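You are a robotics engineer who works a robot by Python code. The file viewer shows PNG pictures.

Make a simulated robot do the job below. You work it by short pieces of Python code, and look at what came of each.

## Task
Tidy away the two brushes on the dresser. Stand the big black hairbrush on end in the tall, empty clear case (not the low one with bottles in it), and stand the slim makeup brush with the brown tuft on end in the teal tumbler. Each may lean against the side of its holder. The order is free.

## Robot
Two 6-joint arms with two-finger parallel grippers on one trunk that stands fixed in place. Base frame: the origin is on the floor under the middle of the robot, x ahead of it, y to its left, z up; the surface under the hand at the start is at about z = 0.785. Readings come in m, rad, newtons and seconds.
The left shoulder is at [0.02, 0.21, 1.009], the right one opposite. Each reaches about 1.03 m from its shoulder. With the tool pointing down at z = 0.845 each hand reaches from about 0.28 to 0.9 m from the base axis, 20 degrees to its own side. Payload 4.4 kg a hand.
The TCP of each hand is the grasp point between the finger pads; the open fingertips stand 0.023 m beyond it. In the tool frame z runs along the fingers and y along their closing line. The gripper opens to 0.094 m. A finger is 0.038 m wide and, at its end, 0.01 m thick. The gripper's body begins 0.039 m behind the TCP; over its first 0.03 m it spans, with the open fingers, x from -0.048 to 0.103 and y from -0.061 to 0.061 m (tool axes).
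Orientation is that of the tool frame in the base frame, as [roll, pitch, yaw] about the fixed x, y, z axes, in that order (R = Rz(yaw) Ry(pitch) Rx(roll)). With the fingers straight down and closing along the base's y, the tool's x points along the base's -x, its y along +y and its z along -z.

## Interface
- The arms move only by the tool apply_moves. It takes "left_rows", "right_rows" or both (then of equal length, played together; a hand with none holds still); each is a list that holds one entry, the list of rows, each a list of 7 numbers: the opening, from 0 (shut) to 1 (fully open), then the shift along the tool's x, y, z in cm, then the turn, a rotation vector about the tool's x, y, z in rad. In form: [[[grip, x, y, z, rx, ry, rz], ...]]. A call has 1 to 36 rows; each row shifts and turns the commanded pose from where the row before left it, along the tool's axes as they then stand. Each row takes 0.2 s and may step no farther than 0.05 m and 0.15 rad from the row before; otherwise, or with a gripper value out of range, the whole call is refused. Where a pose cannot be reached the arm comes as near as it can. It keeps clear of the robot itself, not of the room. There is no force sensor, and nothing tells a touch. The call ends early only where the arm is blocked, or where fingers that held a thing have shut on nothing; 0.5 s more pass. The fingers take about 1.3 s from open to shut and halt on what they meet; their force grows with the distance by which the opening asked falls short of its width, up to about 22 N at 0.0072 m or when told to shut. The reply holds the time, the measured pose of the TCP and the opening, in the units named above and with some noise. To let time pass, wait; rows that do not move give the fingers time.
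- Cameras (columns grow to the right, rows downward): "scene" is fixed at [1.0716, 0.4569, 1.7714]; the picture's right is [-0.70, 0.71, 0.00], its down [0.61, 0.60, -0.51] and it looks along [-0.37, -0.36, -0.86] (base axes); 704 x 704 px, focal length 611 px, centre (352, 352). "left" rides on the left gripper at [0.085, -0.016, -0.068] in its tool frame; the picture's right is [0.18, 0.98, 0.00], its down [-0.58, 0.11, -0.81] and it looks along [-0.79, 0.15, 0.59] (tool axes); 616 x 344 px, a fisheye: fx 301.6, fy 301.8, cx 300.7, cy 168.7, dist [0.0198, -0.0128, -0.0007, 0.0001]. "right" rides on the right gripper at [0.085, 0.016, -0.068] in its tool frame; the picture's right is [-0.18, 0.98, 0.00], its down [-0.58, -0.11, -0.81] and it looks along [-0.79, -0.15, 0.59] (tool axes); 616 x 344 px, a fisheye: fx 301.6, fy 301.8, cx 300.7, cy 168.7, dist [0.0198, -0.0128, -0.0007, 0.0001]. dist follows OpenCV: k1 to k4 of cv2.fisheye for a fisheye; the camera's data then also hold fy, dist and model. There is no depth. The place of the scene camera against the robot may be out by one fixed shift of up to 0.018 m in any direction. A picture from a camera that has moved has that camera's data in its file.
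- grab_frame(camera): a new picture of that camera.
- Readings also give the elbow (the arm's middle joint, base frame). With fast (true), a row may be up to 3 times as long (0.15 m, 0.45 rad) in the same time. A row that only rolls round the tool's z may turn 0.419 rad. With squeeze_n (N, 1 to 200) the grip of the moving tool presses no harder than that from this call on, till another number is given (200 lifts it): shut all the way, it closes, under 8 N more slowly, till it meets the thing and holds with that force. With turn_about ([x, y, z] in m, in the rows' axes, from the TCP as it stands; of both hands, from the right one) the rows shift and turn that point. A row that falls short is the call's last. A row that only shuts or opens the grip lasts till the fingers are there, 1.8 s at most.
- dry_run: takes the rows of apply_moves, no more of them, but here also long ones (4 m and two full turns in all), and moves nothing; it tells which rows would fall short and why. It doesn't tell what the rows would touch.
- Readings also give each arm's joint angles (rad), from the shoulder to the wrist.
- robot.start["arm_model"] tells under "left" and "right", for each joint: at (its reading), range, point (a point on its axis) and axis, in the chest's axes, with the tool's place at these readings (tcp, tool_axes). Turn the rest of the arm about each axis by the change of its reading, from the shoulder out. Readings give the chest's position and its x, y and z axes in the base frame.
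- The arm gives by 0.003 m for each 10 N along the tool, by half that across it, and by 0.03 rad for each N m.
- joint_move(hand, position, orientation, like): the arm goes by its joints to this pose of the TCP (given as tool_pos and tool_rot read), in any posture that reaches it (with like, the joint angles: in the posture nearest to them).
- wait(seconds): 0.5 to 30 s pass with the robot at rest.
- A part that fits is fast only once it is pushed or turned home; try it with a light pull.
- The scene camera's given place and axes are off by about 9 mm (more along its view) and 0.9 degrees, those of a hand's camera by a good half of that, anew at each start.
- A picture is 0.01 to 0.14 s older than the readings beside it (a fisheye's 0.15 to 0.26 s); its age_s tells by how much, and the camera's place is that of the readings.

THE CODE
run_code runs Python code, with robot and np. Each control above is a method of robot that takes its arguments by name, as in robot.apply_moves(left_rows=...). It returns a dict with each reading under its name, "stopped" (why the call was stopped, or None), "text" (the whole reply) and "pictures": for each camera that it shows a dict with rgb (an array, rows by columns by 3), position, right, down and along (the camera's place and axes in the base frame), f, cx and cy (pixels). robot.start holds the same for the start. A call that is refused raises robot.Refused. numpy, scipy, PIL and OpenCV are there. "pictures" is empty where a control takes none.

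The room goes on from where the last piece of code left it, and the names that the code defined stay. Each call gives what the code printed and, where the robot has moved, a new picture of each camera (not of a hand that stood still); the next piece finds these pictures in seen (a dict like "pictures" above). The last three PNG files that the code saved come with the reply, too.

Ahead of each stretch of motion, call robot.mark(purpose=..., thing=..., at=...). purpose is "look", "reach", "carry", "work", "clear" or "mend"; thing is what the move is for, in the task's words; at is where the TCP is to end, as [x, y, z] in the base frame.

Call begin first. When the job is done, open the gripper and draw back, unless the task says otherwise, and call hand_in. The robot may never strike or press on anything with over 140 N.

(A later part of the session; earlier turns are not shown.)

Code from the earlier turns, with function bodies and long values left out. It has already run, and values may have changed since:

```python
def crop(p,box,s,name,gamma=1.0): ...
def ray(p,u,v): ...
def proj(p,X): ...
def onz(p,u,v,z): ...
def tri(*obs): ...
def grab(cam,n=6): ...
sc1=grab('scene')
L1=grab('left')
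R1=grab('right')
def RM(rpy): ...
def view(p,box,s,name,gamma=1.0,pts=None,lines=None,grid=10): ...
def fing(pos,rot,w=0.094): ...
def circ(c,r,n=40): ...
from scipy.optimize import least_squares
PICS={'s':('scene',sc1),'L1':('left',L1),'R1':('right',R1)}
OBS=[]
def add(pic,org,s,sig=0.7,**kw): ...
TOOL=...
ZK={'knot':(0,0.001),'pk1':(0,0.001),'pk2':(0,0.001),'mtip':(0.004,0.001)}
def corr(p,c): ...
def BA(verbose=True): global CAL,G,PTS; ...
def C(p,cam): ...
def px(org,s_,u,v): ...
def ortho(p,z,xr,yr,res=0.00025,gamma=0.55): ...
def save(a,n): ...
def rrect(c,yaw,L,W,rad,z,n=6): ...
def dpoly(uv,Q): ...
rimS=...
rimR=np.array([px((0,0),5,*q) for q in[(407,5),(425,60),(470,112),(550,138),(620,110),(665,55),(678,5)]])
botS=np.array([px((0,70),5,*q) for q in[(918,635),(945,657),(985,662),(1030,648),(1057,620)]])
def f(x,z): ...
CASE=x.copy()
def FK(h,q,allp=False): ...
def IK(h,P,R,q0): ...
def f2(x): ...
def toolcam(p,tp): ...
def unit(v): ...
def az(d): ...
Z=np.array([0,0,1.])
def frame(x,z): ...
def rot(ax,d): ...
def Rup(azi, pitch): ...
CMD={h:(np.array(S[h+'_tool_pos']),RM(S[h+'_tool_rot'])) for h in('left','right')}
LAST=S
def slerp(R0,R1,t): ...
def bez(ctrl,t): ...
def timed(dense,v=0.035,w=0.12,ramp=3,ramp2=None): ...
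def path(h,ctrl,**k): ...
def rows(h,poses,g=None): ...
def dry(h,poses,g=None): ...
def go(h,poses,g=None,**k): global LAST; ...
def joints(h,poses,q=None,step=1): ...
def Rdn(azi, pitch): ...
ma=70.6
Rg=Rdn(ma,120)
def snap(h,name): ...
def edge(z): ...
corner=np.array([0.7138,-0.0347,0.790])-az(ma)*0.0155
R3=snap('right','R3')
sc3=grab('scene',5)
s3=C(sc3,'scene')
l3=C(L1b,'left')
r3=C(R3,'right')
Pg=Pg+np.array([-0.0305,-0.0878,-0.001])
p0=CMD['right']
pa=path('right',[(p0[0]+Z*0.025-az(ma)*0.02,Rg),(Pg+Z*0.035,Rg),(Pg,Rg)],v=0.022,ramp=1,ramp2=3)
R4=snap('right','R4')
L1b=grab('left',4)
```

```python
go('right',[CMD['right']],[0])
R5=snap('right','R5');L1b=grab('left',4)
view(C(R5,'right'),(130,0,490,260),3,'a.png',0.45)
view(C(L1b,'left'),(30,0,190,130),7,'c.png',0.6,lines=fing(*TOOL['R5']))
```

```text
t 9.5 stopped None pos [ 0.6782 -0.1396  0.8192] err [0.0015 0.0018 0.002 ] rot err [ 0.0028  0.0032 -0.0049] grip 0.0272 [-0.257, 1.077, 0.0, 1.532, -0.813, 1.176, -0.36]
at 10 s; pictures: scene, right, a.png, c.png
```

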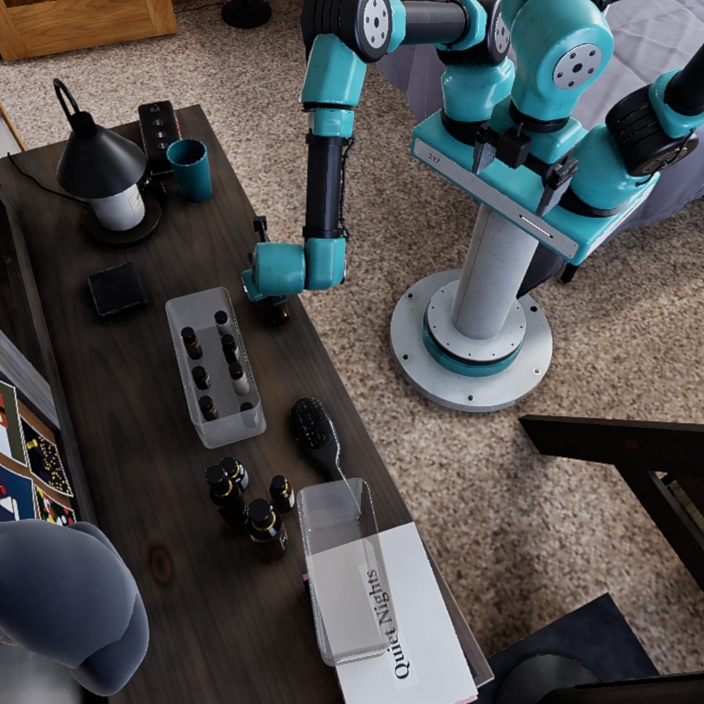

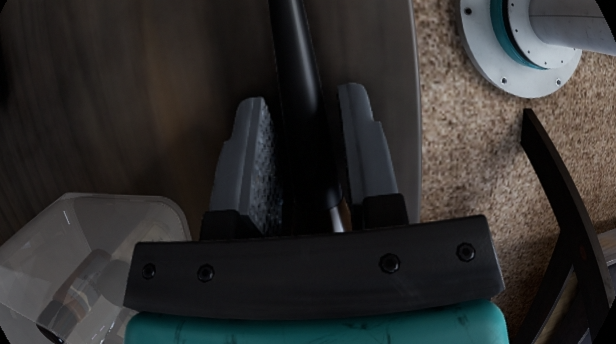

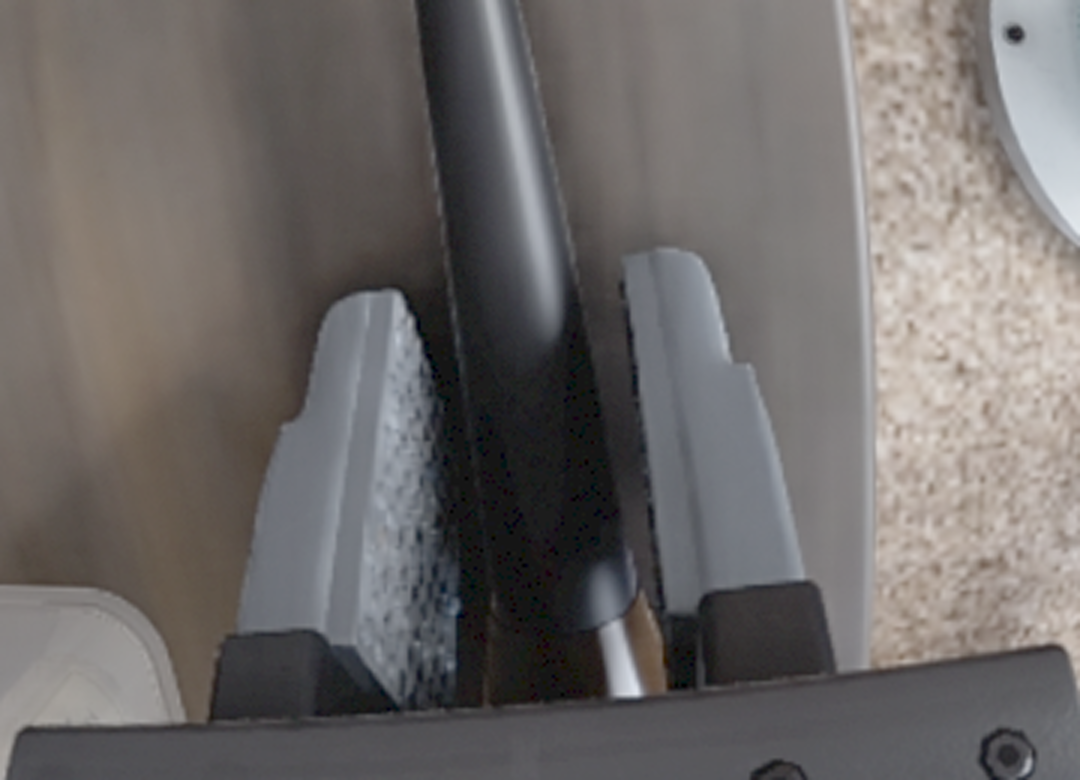

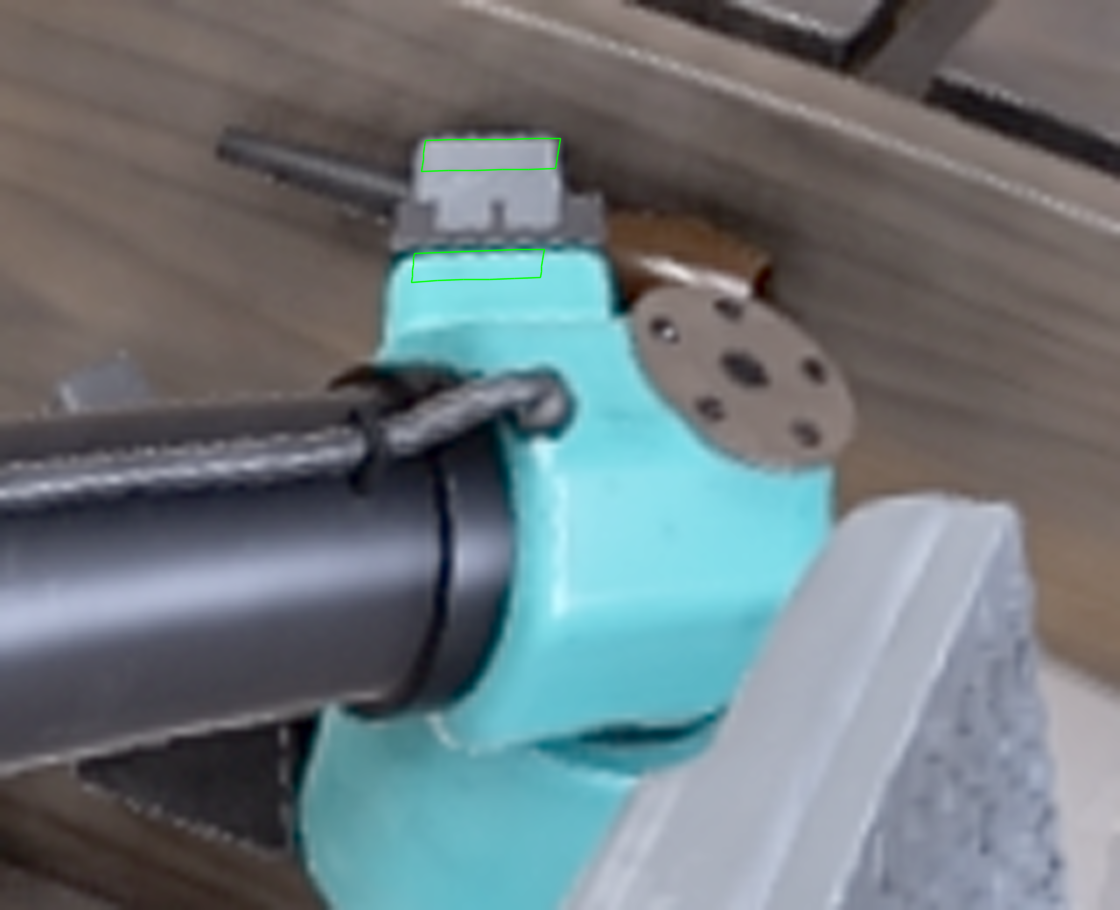

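```python
import time
for k in('R4','R5'): PICS.pop(k,None)
ZK.pop('mtip');BA()
s=C(sc1,'scene');l=C(L1,'left');r_=C(R1,'right')
ZT=0.785
def ft(x):
    return np.r_[dpoly(rimS,proj(s,circ((x[0],x[1],x[2]),x[3]))),dpoly(rimR,proj(r_,circ((x[0],x[1],x[2]),x[3]))),dpoly(botS,proj(s,circ((x[0],x[1],ZT),x[4])))]
so=least_squares(ft,[.6,-.48,.9,.037,.03],x_scale=.01);print(so.x,so.fun.round(1));TU=so.x
pos,R,_=TOOL['R5']
tipT=R.T@(np.array([0.6455,-0.2365,0.800])-pos);tipT[1]=0;axT=R.T@az(ma);axT[1]=0;print(tipT,axT)
A=45
Rh=Rdn(A,34);Ph=np.array([TU[0],TU[1],TU[2]+0.025])-Rh@tipT
p0=CMD['right']
pa=path('right',[(p0[0]+Z*0.17,Rg),(Ph+np.array([0.01,0.09,0.10]),Rh),(Ph+Z*0.05,Rh),(Ph,Rh)],v=0.035,w=0.12,ramp=3)
q=LAST['right_joint angles']
for p,R in pa:
    q,e=IK('right',p,R,q);print(p.round(3),(p+R@tipT).round(3),(p+R@(tipT+axT*.18)).round(3),q.round(2))
dry('right',pa)
```

```text
{'scene': array([-0.004 ,  0.0007,  0.0036, -0.0127,  0.0153, -0.01  ]), 'left': array([ 0.0014, -0.0006,  0.0032, -0.0005,  0.0048,  0.0036]), 'right': array([-0.0014, -0.0027, -0.0031, -0.0015, -0.0039,  0.0017])} [ 0.0181  0.0222  0.0476  0.0177 -0.029   0.0265  0.0212 -0.049   0.0385
  0.2452  0.0422 -1.4292  0.7851] cost 27.59695356487091
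book [0.8382 0.3658 0.8943] [0.0014 0.0013 0.0021]
bookb [0.8412 0.3666 0.8679] [0.0031 0.0025 0.003 ]
c0 [ 0.7929 -0.1343  0.8439] [0.0013 0.0011 0.0019]
c1 [ 0.8619 -0.1324  0.8648] [0.0013 0.0009 0.0013]
c3 [ 0.8499 -0.0178  0.8703] [0.0016 0.0015 0.0022]
c4 [ 0.8915 -0.0758  0.8351] [0.0015 0.0009 0.0015]
cbig [0.9899 0.2226 0.982 ] [0.0014 0.0012 0.0016]
cblue [0.9652 0.1023 0.8687] [0.0015 0.0012 0.0018]
cgreen [1.004  0.1588 1.0168] [0.0014 0.0014 0.0018]
cord [ 0.833  -0.8558  0.7785] [0.0031 0.0095 0.0071]
cred [0.9339 0.1853 0.8923] [0.0014 0.0012 0.0019]
k1 [ 0.5634 -0.6343  0.8392] [0.0018 0.0058 0.005 ]
k2 [ 0.5831 -0.5949  0.8415] [0.0016 0.005  0.0046]
k3 [ 0.6004 -0.5654  0.8398] [0.0015 0.0044 0.0043]
lampt [ 0.7641 -0.4987  1.0407] [0.0014 0.0023 0.0017]
leg1 [ 0.1191  0.2984 -0.0037] [0.0051 0.0021 0.0093]
leg2 [ 0.1618  0.4158 -0.005 ] [0.0045 0.0023 0.0087]
lknot [0.2185 0.5621 0.4372] [0.0036 0.0026 0.0053]
mend [0.7332 0.0184 0.8029] [0.0013 0.0013 0.0025]
mjun [ 0.714  -0.0345  0.8046] [0.0012 0.0011 0.0029]
mtip [ 0.6744 -0.1471  0.8032] [0.0013 0.0019 0.0027]
navy [0.8567 0.3577 0.8204] [0.0032 0.0026 0.0033]
pk1 [0.8382 0.3667 0.785 ] [0.0024 0.0022 0.0023]
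pk2 [0.9916 0.2938 0.7852] [0.0031 0.0022 0.0023]
w1 [ 0.9045 -0.413   0.801 ] [0.0021 0.0026 0.003 ]
w2 [ 0.9401 -0.3169  0.8015] [0.002  0.0021 0.0028]
[('R2', 'T_tip_p_m_R2', array([-1. ,  2.9])), ('R2', 'T_tip_p_p_R2', array([-0.5,  3.1]))]
[ 0.604  -0.4588  0.8935  0.0407  0.0335] [-0.3  0.2  0.1 -0.3 -0.1  0.2 -0.2  0.4  0.2 -0.1 -0.5  0.2  0.8  0.5
 -1.1 -0.3  0.6 -0.3  0.3  0.2  0.1 -0.2]
[0.0791 0.     0.0676] [-0.8668  0.     -0.4986]
[ 0.677 -0.142  0.826] [ 0.643 -0.238  0.807] [ 0.702 -0.068  0.806] [-0.26  1.06  0.    1.54 -0.81  1.18 -0.36]
[ 0.676 -0.143  0.843] [ 0.642 -0.239  0.822] [ 0.702 -0.07   0.824] [-0.27  1.03  0.    1.55 -0.8   1.18 -0.37]
[ 0.674 -0.149  0.867] [ 0.64  -0.244  0.844] [ 0.702 -0.075  0.851] [-0.27  0.98  0.    1.57 -0.78  1.17 -0.39]
[ 0.671 -0.161  0.899] [ 0.636 -0.254  0.868] [ 0.7   -0.087  0.889] [-0.26  0.9   0.    1.61 -0.75  1.13 -0.41]
[ 0.666 -0.177  0.928] [ 0.631 -0.267  0.887] [ 0.697 -0.104  0.926] [-0.24  0.82  0.    1.65 -0.7   1.07 -0.43]
[ 0.661 -0.197  0.954] [ 0.626 -0.281  0.903] [ 0.693 -0.124  0.96 ] [-0.22  0.73  0.    1.7  -0.65  0.99 -0.47]
[ 0.655 -0.217  0.975] [ 0.621 -0.294  0.915] [ 0.689 -0.146  0.991] [-0.19  0.66  0.    1.73 -0.59  0.91 -0.52]
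[ 0.649 -0.237  0.994] [ 0.618 -0.307  0.924] [ 0.684 -0.169  1.018] [-0.15  0.59  0.    1.76 -0.51  0.83 -0.58]
[ 0.644 -0.258  1.01 ] [ 0.615 -0.32   0.932] [ 0.679 -0.194  1.043] [-0.11  0.53  0.    1.77 -0.42  0.76 -0.66]
[ 0.638 -0.28   1.025] [ 0.612 -0.334  0.939] [ 0.672 -0.22   1.065] [-0.07  0.48  0.    1.78 -0.29  0.71 -0.78]
[ 0.632 -0.302  1.037] [ 0.61  -0.347  0.946] [ 0.665 -0.247  1.085] [-0.01  0.44  0.    1.77 -0.14  0.67 -0.92]
[ 0.626 -0.326  1.048] [ 0.609 -0.361  0.952] [ 0.658 -0.277  1.103] [ 0.05  0.4   0.    1.75  0.04  0.65 -1.08]
[ 0.62  -0.35   1.057] [ 0.608 -0.376  0.957] [ 0.649 -0.308  1.118] [ 0.12  0.38  0.    1.72  0.23  0.66 -1.26]
[ 0.614 -0.377  1.063] [ 0.607 -0.392  0.96 ] [ 0.64  -0.341  1.13 ] [ 0.2   0.36  0.    1.69  0.42  0.7  -1.44]
[ 0.607 -0.406  1.065] [ 0.607 -0.412  0.961] [ 0.63  -0.378  1.137] [ 0.29  0.36  0.    1.66  0.61  0.76 -1.61]
[ 0.601 -0.438  1.059] [ 0.606 -0.435  0.956] [ 0.62  -0.417  1.134] [ 0.39  0.37  0.    1.62  0.77  0.83 -1.76]
[ 0.597 -0.459  1.045] [ 0.605 -0.451  0.942] [ 0.615 -0.44   1.121] [ 0.45  0.4   0.    1.61  0.84  0.88 -1.84]
[ 0.596 -0.466  1.03 ] [ 0.604 -0.458  0.927] [ 0.613 -0.449  1.106] [ 0.48  0.42  0.    1.6   0.87  0.88 -1.88]
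[ 0.596 -0.467  1.022] [ 0.604 -0.459  0.918] [ 0.613 -0.45   1.098] [ 0.49  0.43  0.    1.6   0.88  0.88 -1.9 ]
19 rows: every row is in reach
at 10 s; pictures: scene
```

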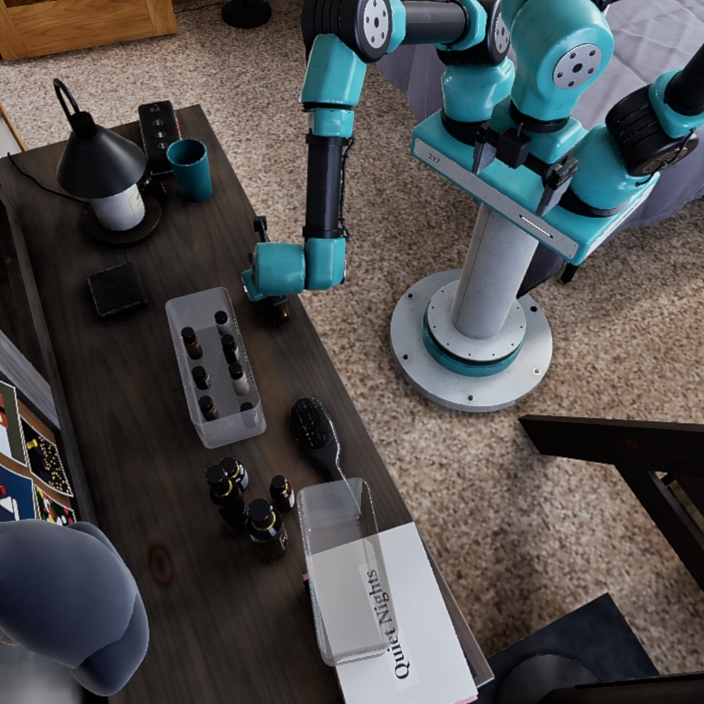

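```python
def snap(h,name,keep=False):
    time.sleep(0.45)
    p=grab(h,5)
    if keep: PICS[name]=(h,p)
    TOOL[name]=(np.array(LAST[h+'_tool_pos']),RM(LAST[h+'_tool_rot']),LAST[h+'_grip_width']);return p
robot.mark(purpose='carry',thing='slim makeup brush into the teal tumbler',at=[0.602,-0.461,0.905])
go('right',pa[:3]);rest=pa[3:]
R6=snap('right','R6');L1b=grab('left',4)
print(R6['position'],LAST['pictures'].get('right',{}).get('position'))
view(C(R6,'right'),(130,0,490,260),3,'a.png',0.45)
pos,R,_=TOOL['R6']
view(C(L1b,'left'),(0,0,190,130),6,'c.png',0.6,lines=fing(*TOOL['R6']),pts=[pos+R@tipT])
```

```text
t 10.6 stopped None pos [ 0.6754 -0.1496  0.8689] err [ 0.001  -0.0008  0.0017] rot err [-0.0009  0.0011 -0.0014] grip 0.0272 [-0.267, 0.981, 0.0, 1.567, -0.777, 1.178, -0.391]
[ 0.6445 -0.1854  0.9683] None
at 11 s; pictures: scene, right, a.png, c.png
```

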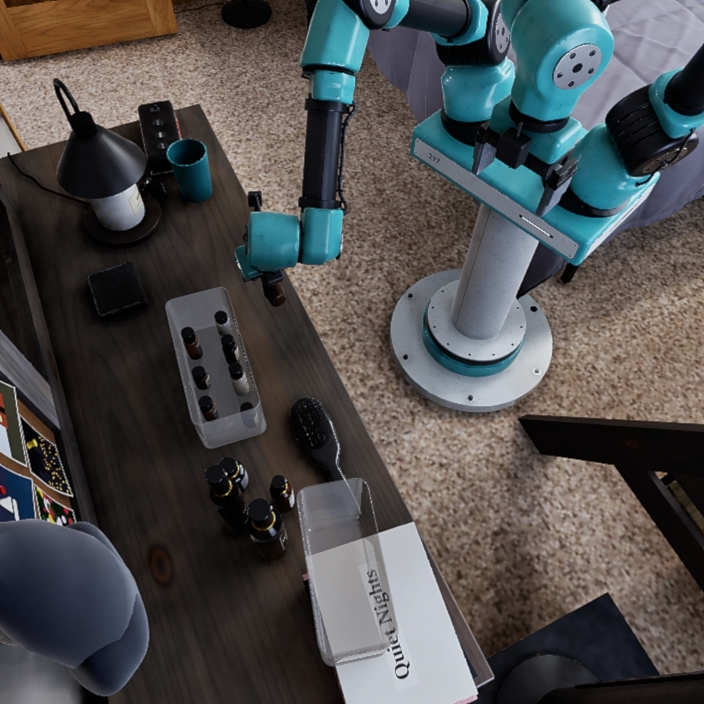

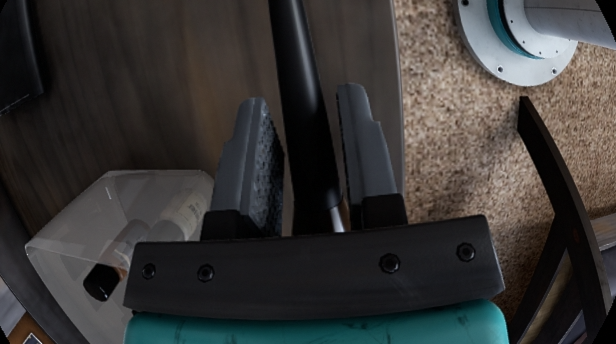

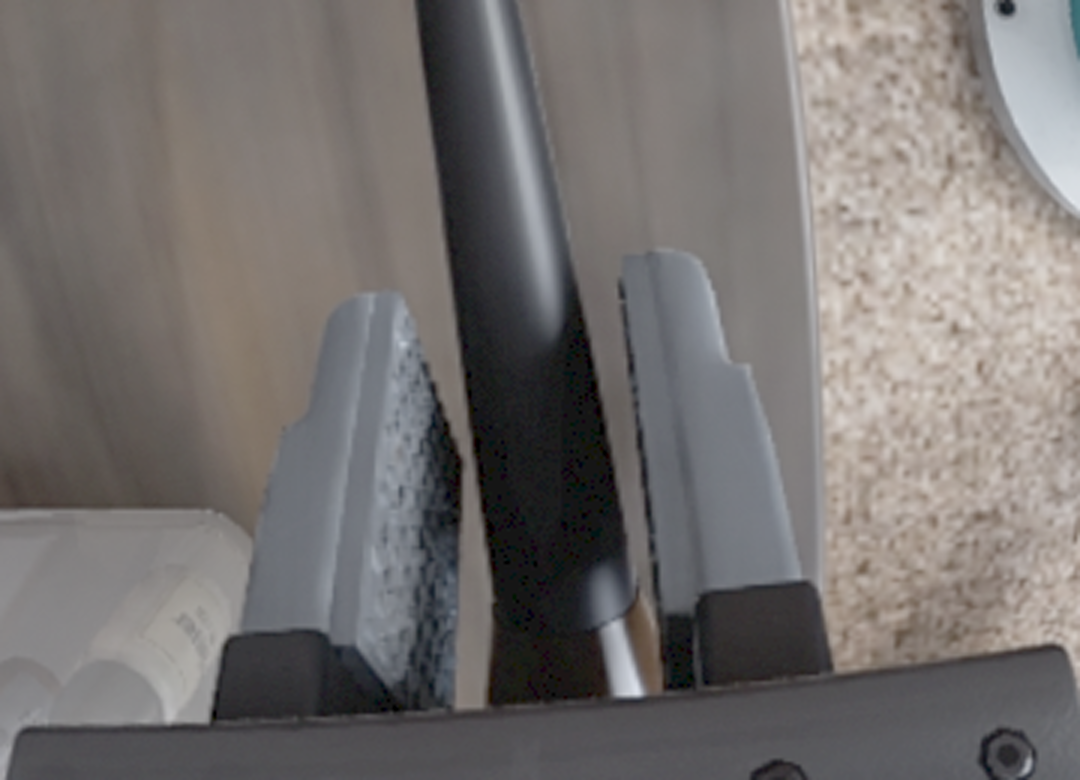

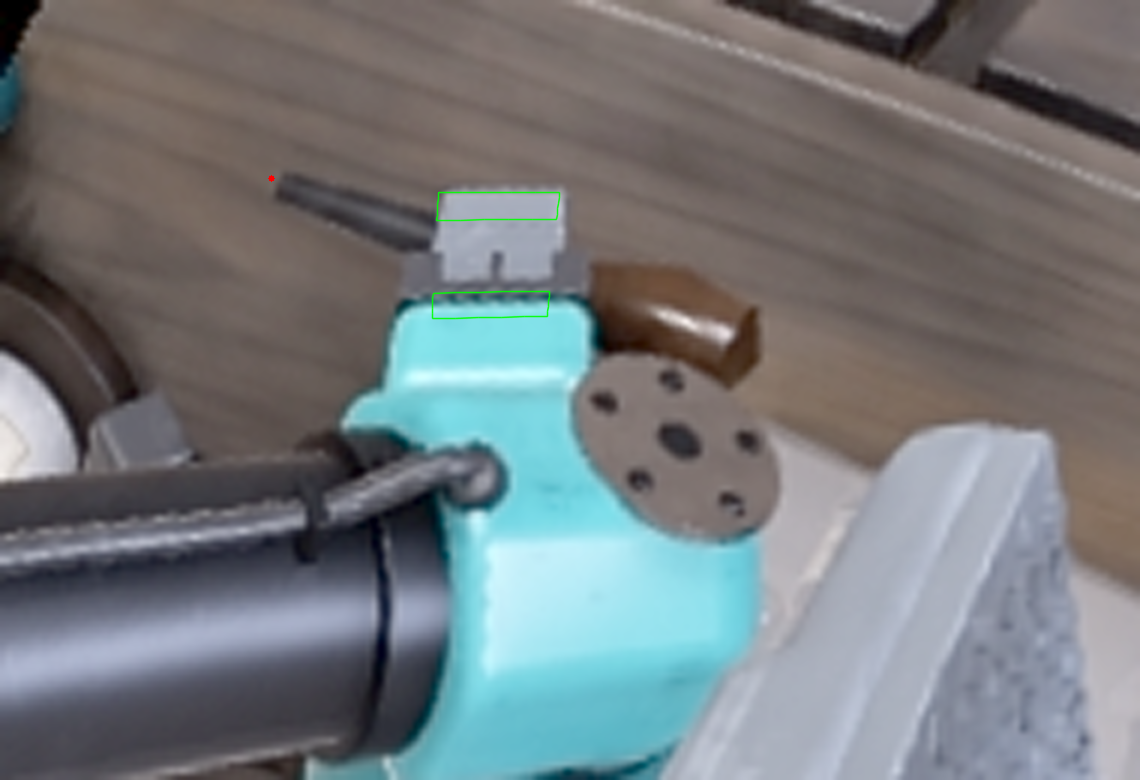

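```python
pa=timed([CMD['right']]+rest,v=0.035,w=0.12,ramp=2,ramp2=3)
go('right',pa)
R7=snap('right','R7');sc7=grab('scene',4);L1b=grab('left',3)
pos,R,_=TOOL['R7']
rim=circ(TU[:3],TU[3])
view(C(R7,'right'),(0,0,616,344),2.5,'a.png',0.6,lines=[rim])
view(C(sc7,'scene'),(110,20,270,220),6,'b.png',0.6,lines=fing(*TOOL['R7'])+[rim],pts=[pos+R@tipT])
```

```text
t 14.4 stopped None pos [ 0.5974 -0.4666  1.0217] err [ 0.0018  0.0006 -0.0002] rot err [-0.0033 -0.0042  0.0012] grip 0.0272 [0.485, 0.433, 0.0, 1.602, 0.876, 0.878, -1.906]
at 14 s; pictures: scene, right, a.png, b.png
```

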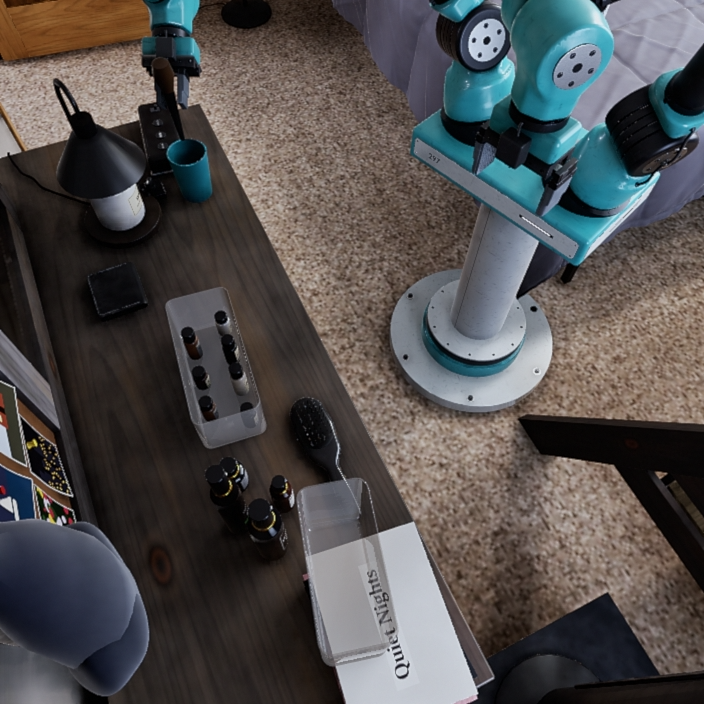

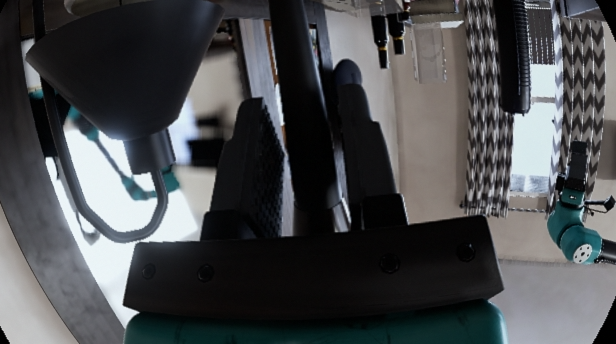

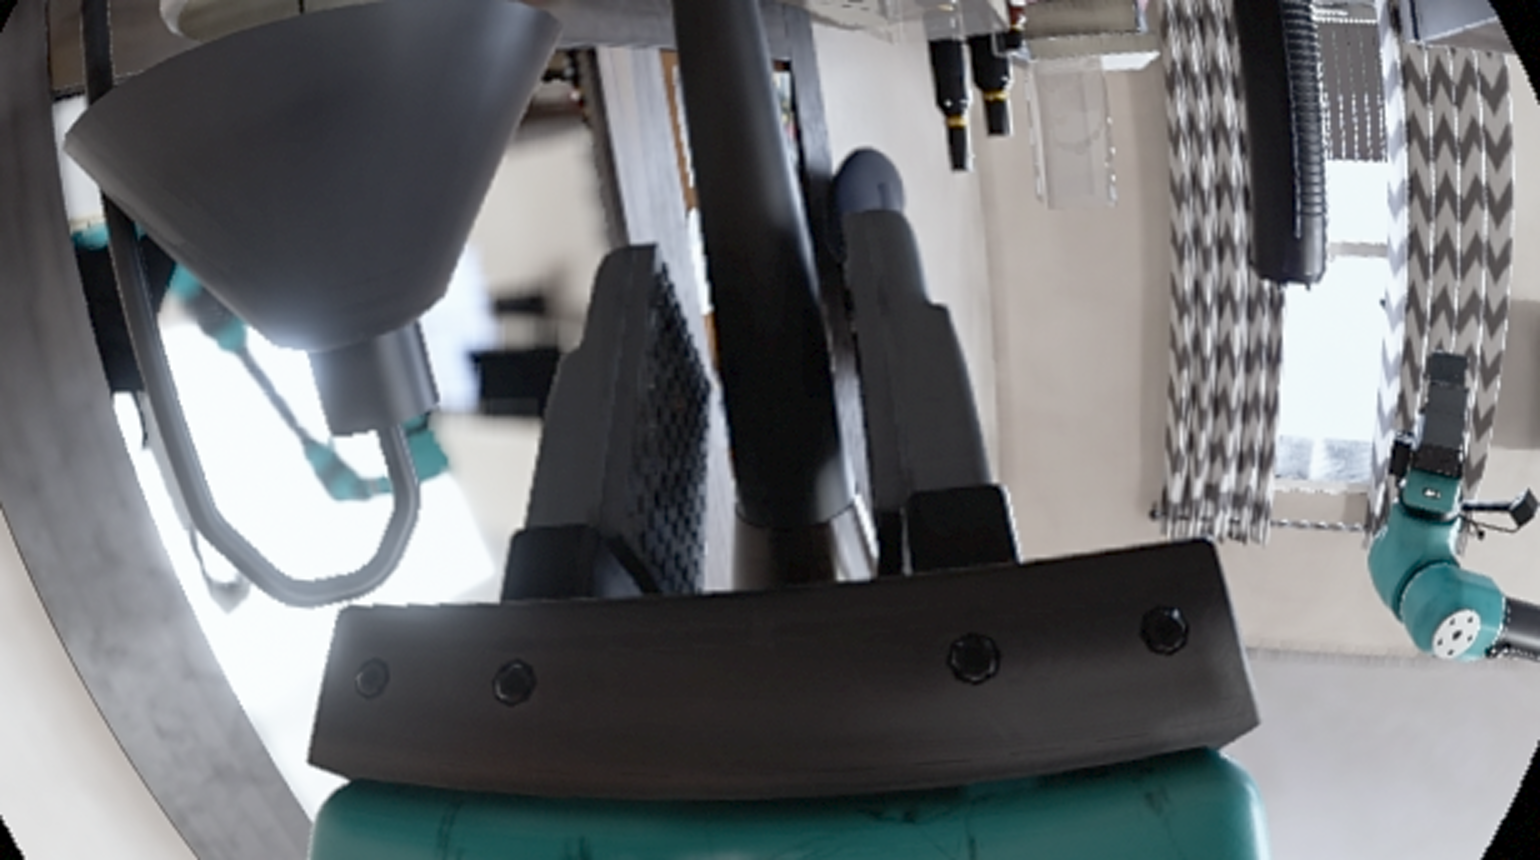

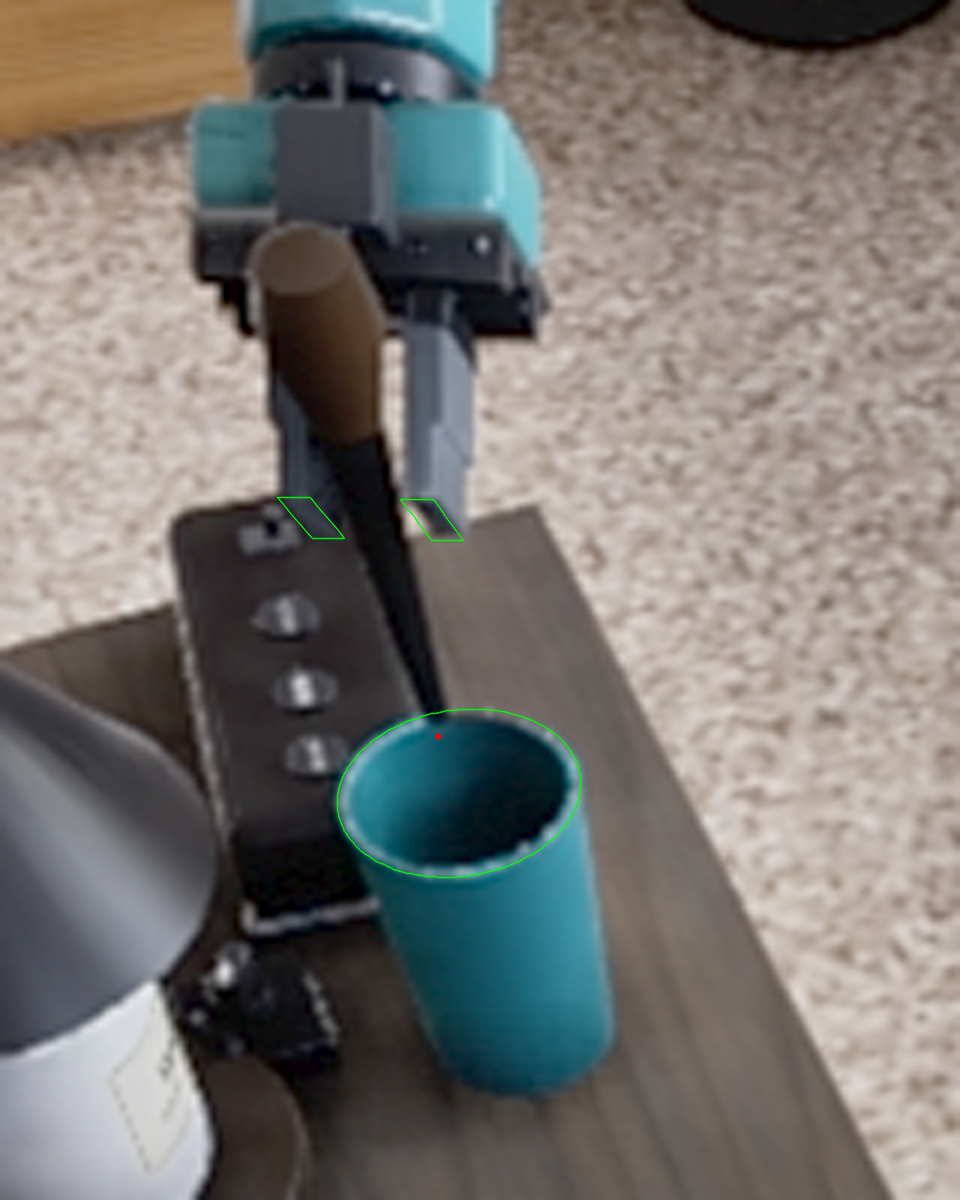

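```python
cT=np.array([0.018,0,0.0222])
Rp=Rdn(A,38);Pp=np.array([TU[0],TU[1],TU[2]+0.002])+az(A)*0.003-Rp@cT
pa=path('right',[(Pp,Rp)],v=0.025,ramp=1,ramp2=3)
go('right',pa)
R8=snap('right','R8');sc8=grab('scene',4)
view(C(R8,'right'),(100,0,516,260),3.5,'a.png',0.55,lines=[rim])
view(C(sc8,'scene'),(130,70,250,220),7,'b.png',0.6,lines=fing(*TOOL['R8'])+[rim])
top=rrect((0.971,0.359),CASE[2],0.181,0.084,0.0125,1.073);bot=rrect((0.971,0.359),CASE[2],0.181,0.084,0.0125,.8943)
view(C(R7,'right'),(360,0,480,100),10,'c.png',1.3,lines=[top,bot],pts=[PTS['cbig'],PTS['cgreen'],PTS['book']])
```

```text
t 16.1 stopped None pos [ 0.6026 -0.4608  0.9234] err [0.001  0.0004 0.0001] rot err [0.0032 0.0026 0.0004] grip 0.0272 [0.51, 0.572, 0.0, 1.623, 0.902, 0.768, -2.025]
at 16 s; pictures: scene, right, a.png, b.png, c.png
```

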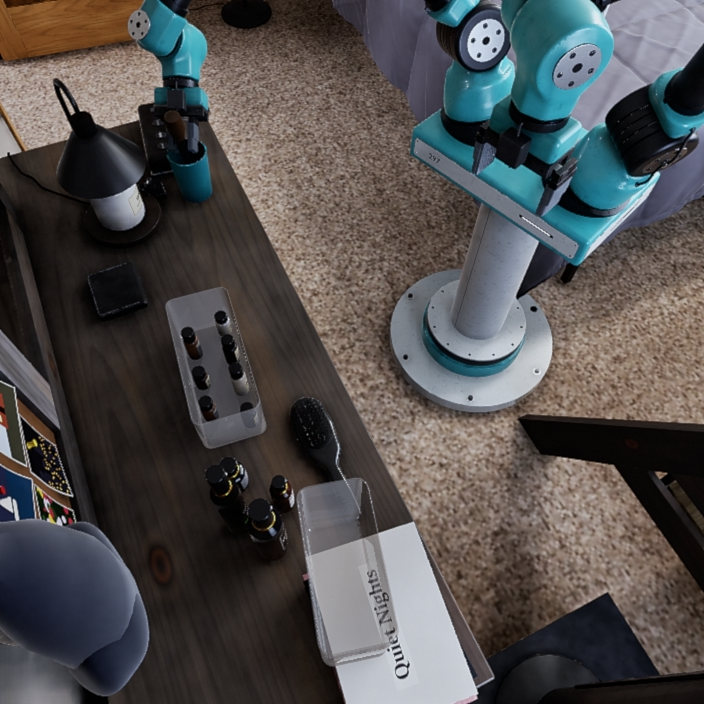

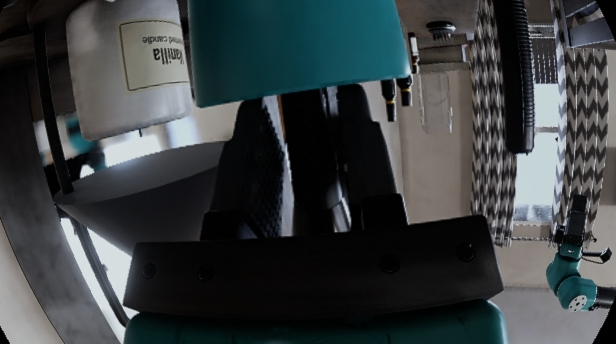

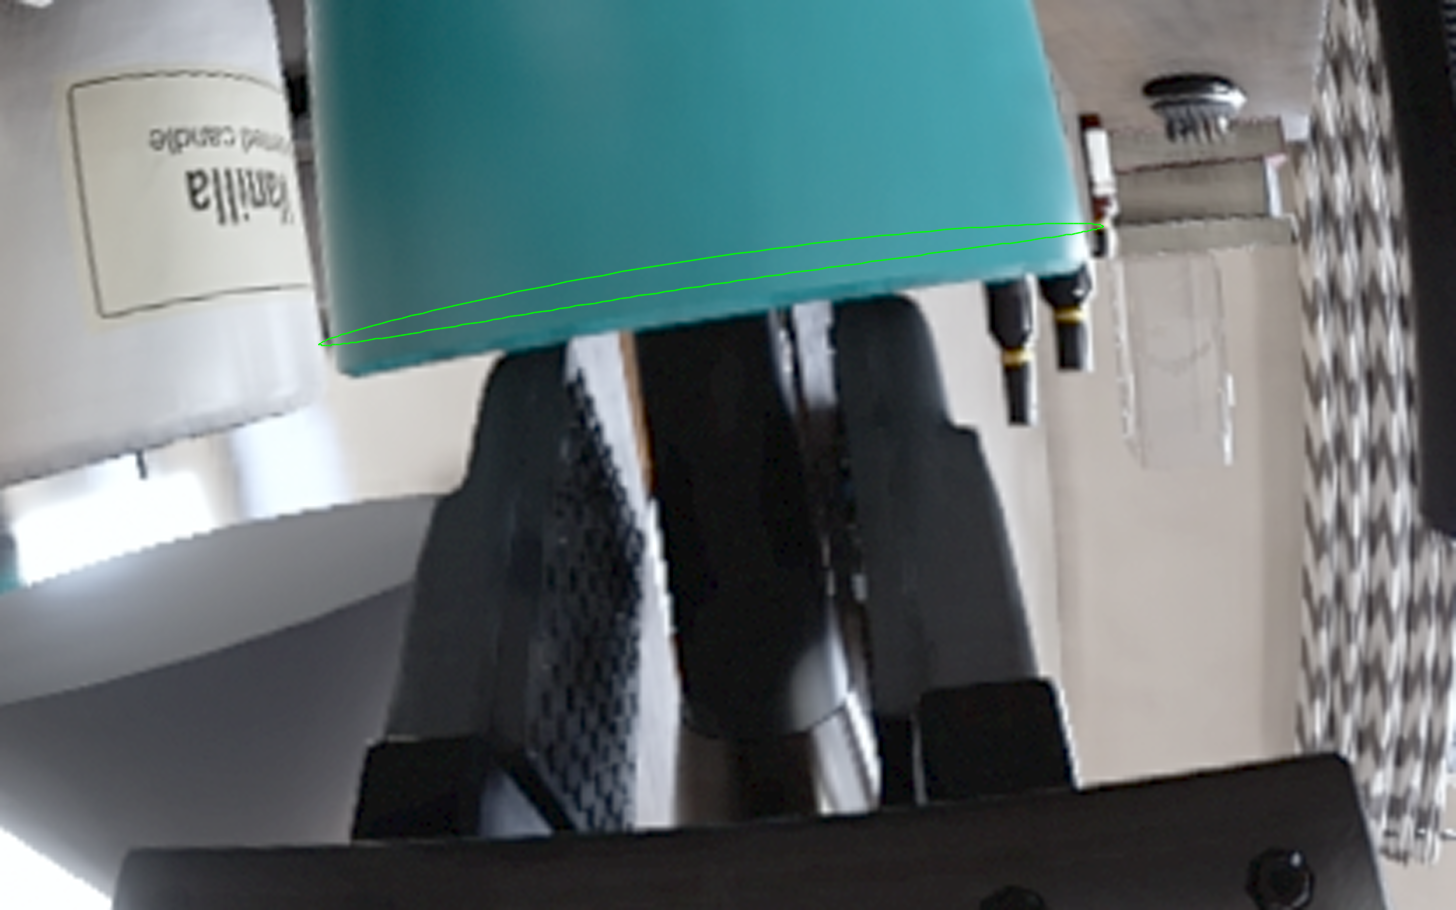

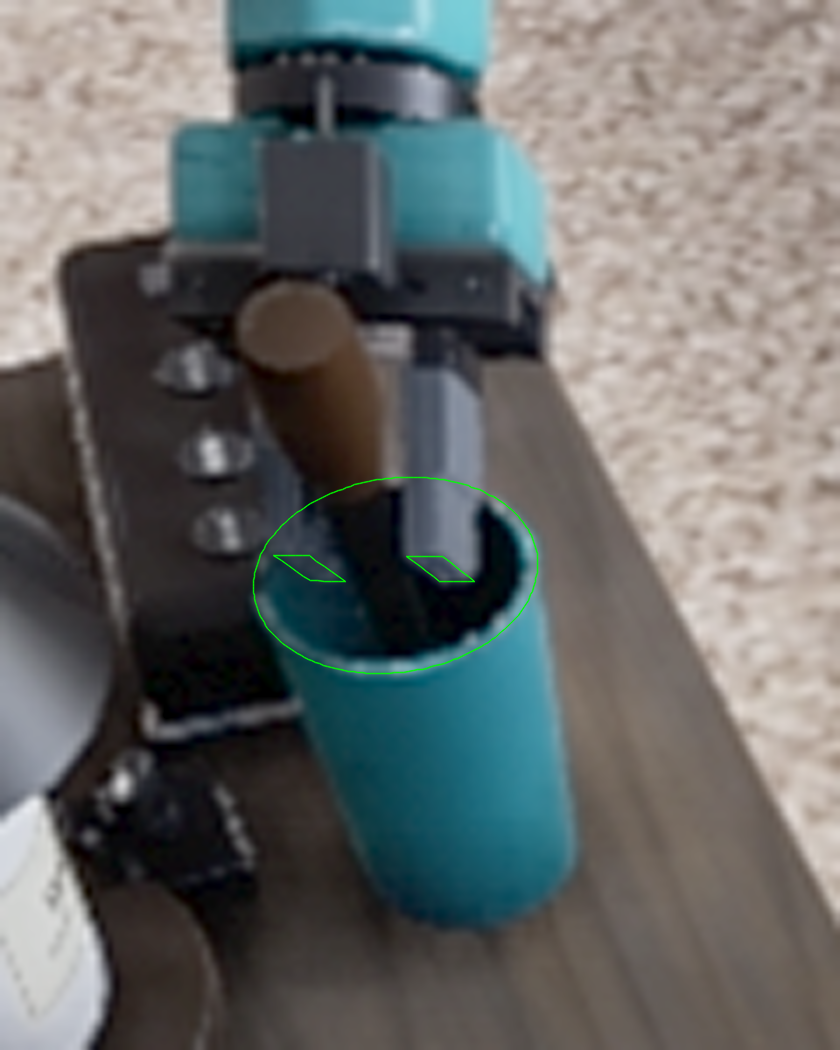

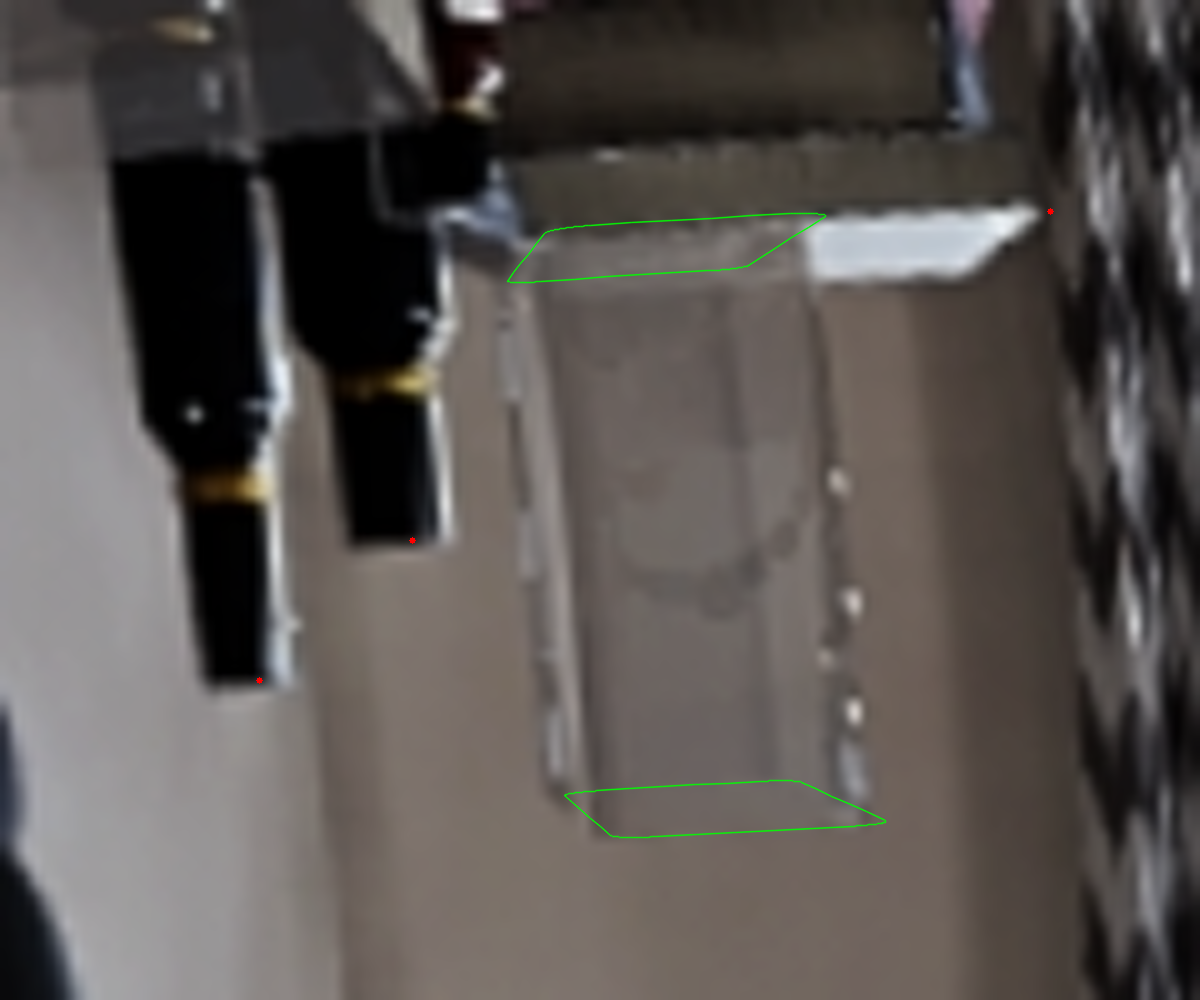

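```python
PICS['R7']=('right',R7);PICS['R8']=('right',R8)
add('R7',(360,0),10,cbig=(401,545),cgreen=(250,688),book=(1042,207))
add('R7',(0,0),2.5,lampt=(388,420,1.5))
add('R8',(100,0),3.5,cbig=(1075,369),cgreen=(1022,423),cred=(1104,256),book=(1295,243))
add('s',(130,70),7,T_tip_m_p_R8=(408,553,1))
add('s',(110,20),6,T_tip_m_p_R7=(405,497,1))
BA(False);print(CAL,G,PTS['book'],PTS['cbig'])
s=C(sc1,'scene');l=C(L1,'left');r_=C(R1,'right');r8=C(R8,'right')
e8=np.array([px((100,0),3.5,*q) for q in[(337,371),(1091,259)]]);m8=np.array([px((100,0),3.5,*q) for q in[(450,360),(600,335),(820,301),(950,283)]])
def ft(x):
    Q=proj(r8,circ(x[:3],x[3],200))
    return np.r_[dpoly(rimS,proj(s,circ(x[:3],x[3]))),dpoly(rimR,proj(r_,circ(x[:3],x[3]))),dpoly(botS,proj(s,circ((x[0],x[1],ZT),x[4]))),(Q[Q[:,0].argmin()]-e8[0])/1.5,(Q[Q[:,0].argmax()]-e8[1])/1.5]
so=least_squares(ft,TU,x_scale=.01);print(so.x,so.fun.round(1));TU=so.x
pos,R,_=TOOL['R8'];print(pos+R@cT,pos+R@tipT)
view(r8,(415,10,470,50),20,'a.png',0.8)
```

```text
{'scene': array([-0.0046,  0.0016,  0.0037, -0.0117,  0.0158, -0.0099]), 'left': array([ 0.0014, -0.0005,  0.0028, -0.0007,  0.0048,  0.0034]), 'right': array([-0.0015, -0.0026, -0.0035, -0.0015, -0.0024,  0.0019])} [ 0.0181  0.022   0.0477  0.0178 -0.0292  0.0267  0.0211 -0.0494  0.0385
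  0.2451  0.0446 -1.4292  0.7858] [0.8386 0.3655 0.8935] [0.9901 0.2226 0.9827]
[ 0.6052 -0.4575  0.8963  0.04    0.0319] [-0.4  0.  -0.1 -0.3  0.2  0.9  0.6  1.   0.6  0.1 -0.5 -0.3  0.  -0.4
 -1.6 -0.4  1.1 -0.2 -0.  -0.1 -0.   0.3  0.7 -0.5  0.6 -0.7]
[ 0.6071 -0.4562  0.8956] [ 0.6056 -0.4572  0.8195]
at 16 s; pictures: a.png
```

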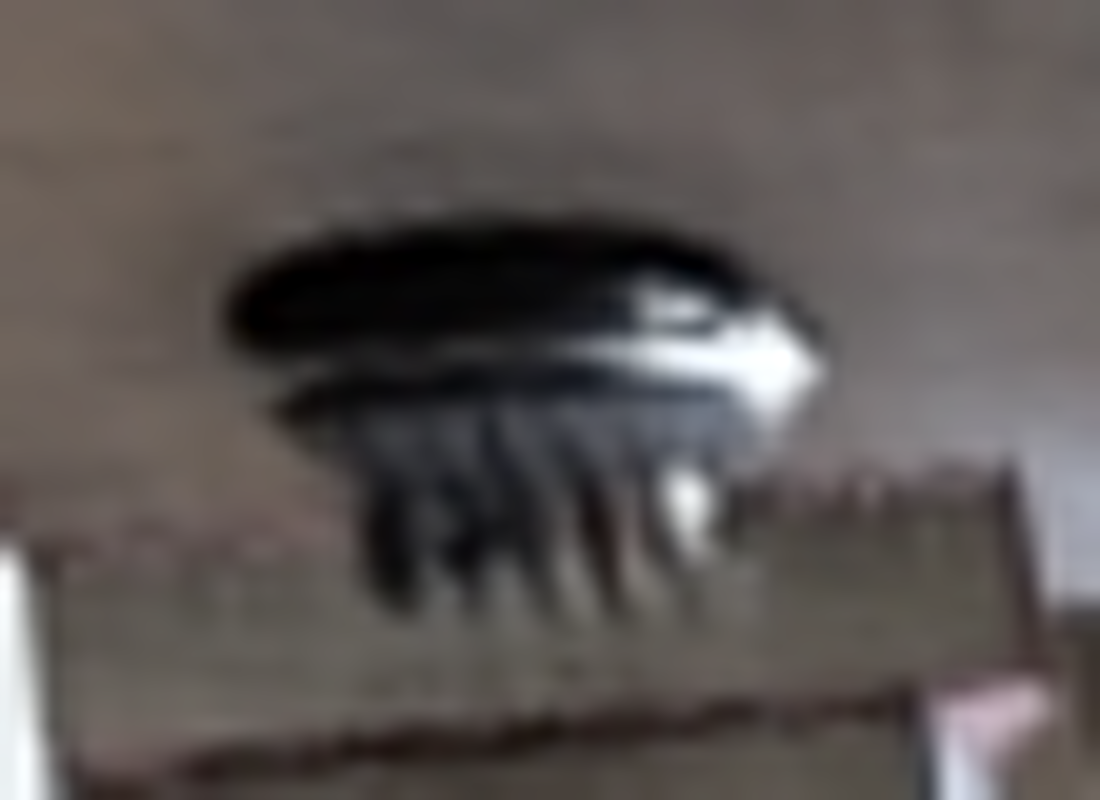

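```python
Pe=CMD['right'][0]-Z*0.017
go('right',path('right',[(Pe,Rp)],v=0.01,ramp=1,ramp2=1))
robot.mark(purpose='clear',thing='slim makeup brush in the teal tumbler',at=[0.525,-0.555,1.04])
go('right',[CMD['right']],[0.365])
R9=snap('right','R9');sc9=grab('scene',4)
rim=circ(TU[:3],TU[3])
view(C(R9,'right'),(100,0,516,260),3,'a.png',0.55,lines=[rim])
view(C(sc9,'scene'),(130,70,250,220),7,'b.png',0.6,lines=[rim])
```

```text
t 17.0 stopped None pos [ 0.6022 -0.4617  0.9069] err [ 0.0006 -0.0005  0.0006] rot err [0.0032 0.0026 0.0004] grip 0.0272 [0.522, 0.599, 0.0, 1.623, 0.923, 0.759, -2.063]
t 17.6 stopped None pos [ 0.6021 -0.4617  0.907 ] err [ 0.0005 -0.0005  0.0007] rot err [0.0032 0.0026 0.0004] grip 0.0341 [0.522, 0.597, 0.0, 1.623, 0.923, 0.759, -2.063]
at 18 s; pictures: scene, right, a.png, b.png
```

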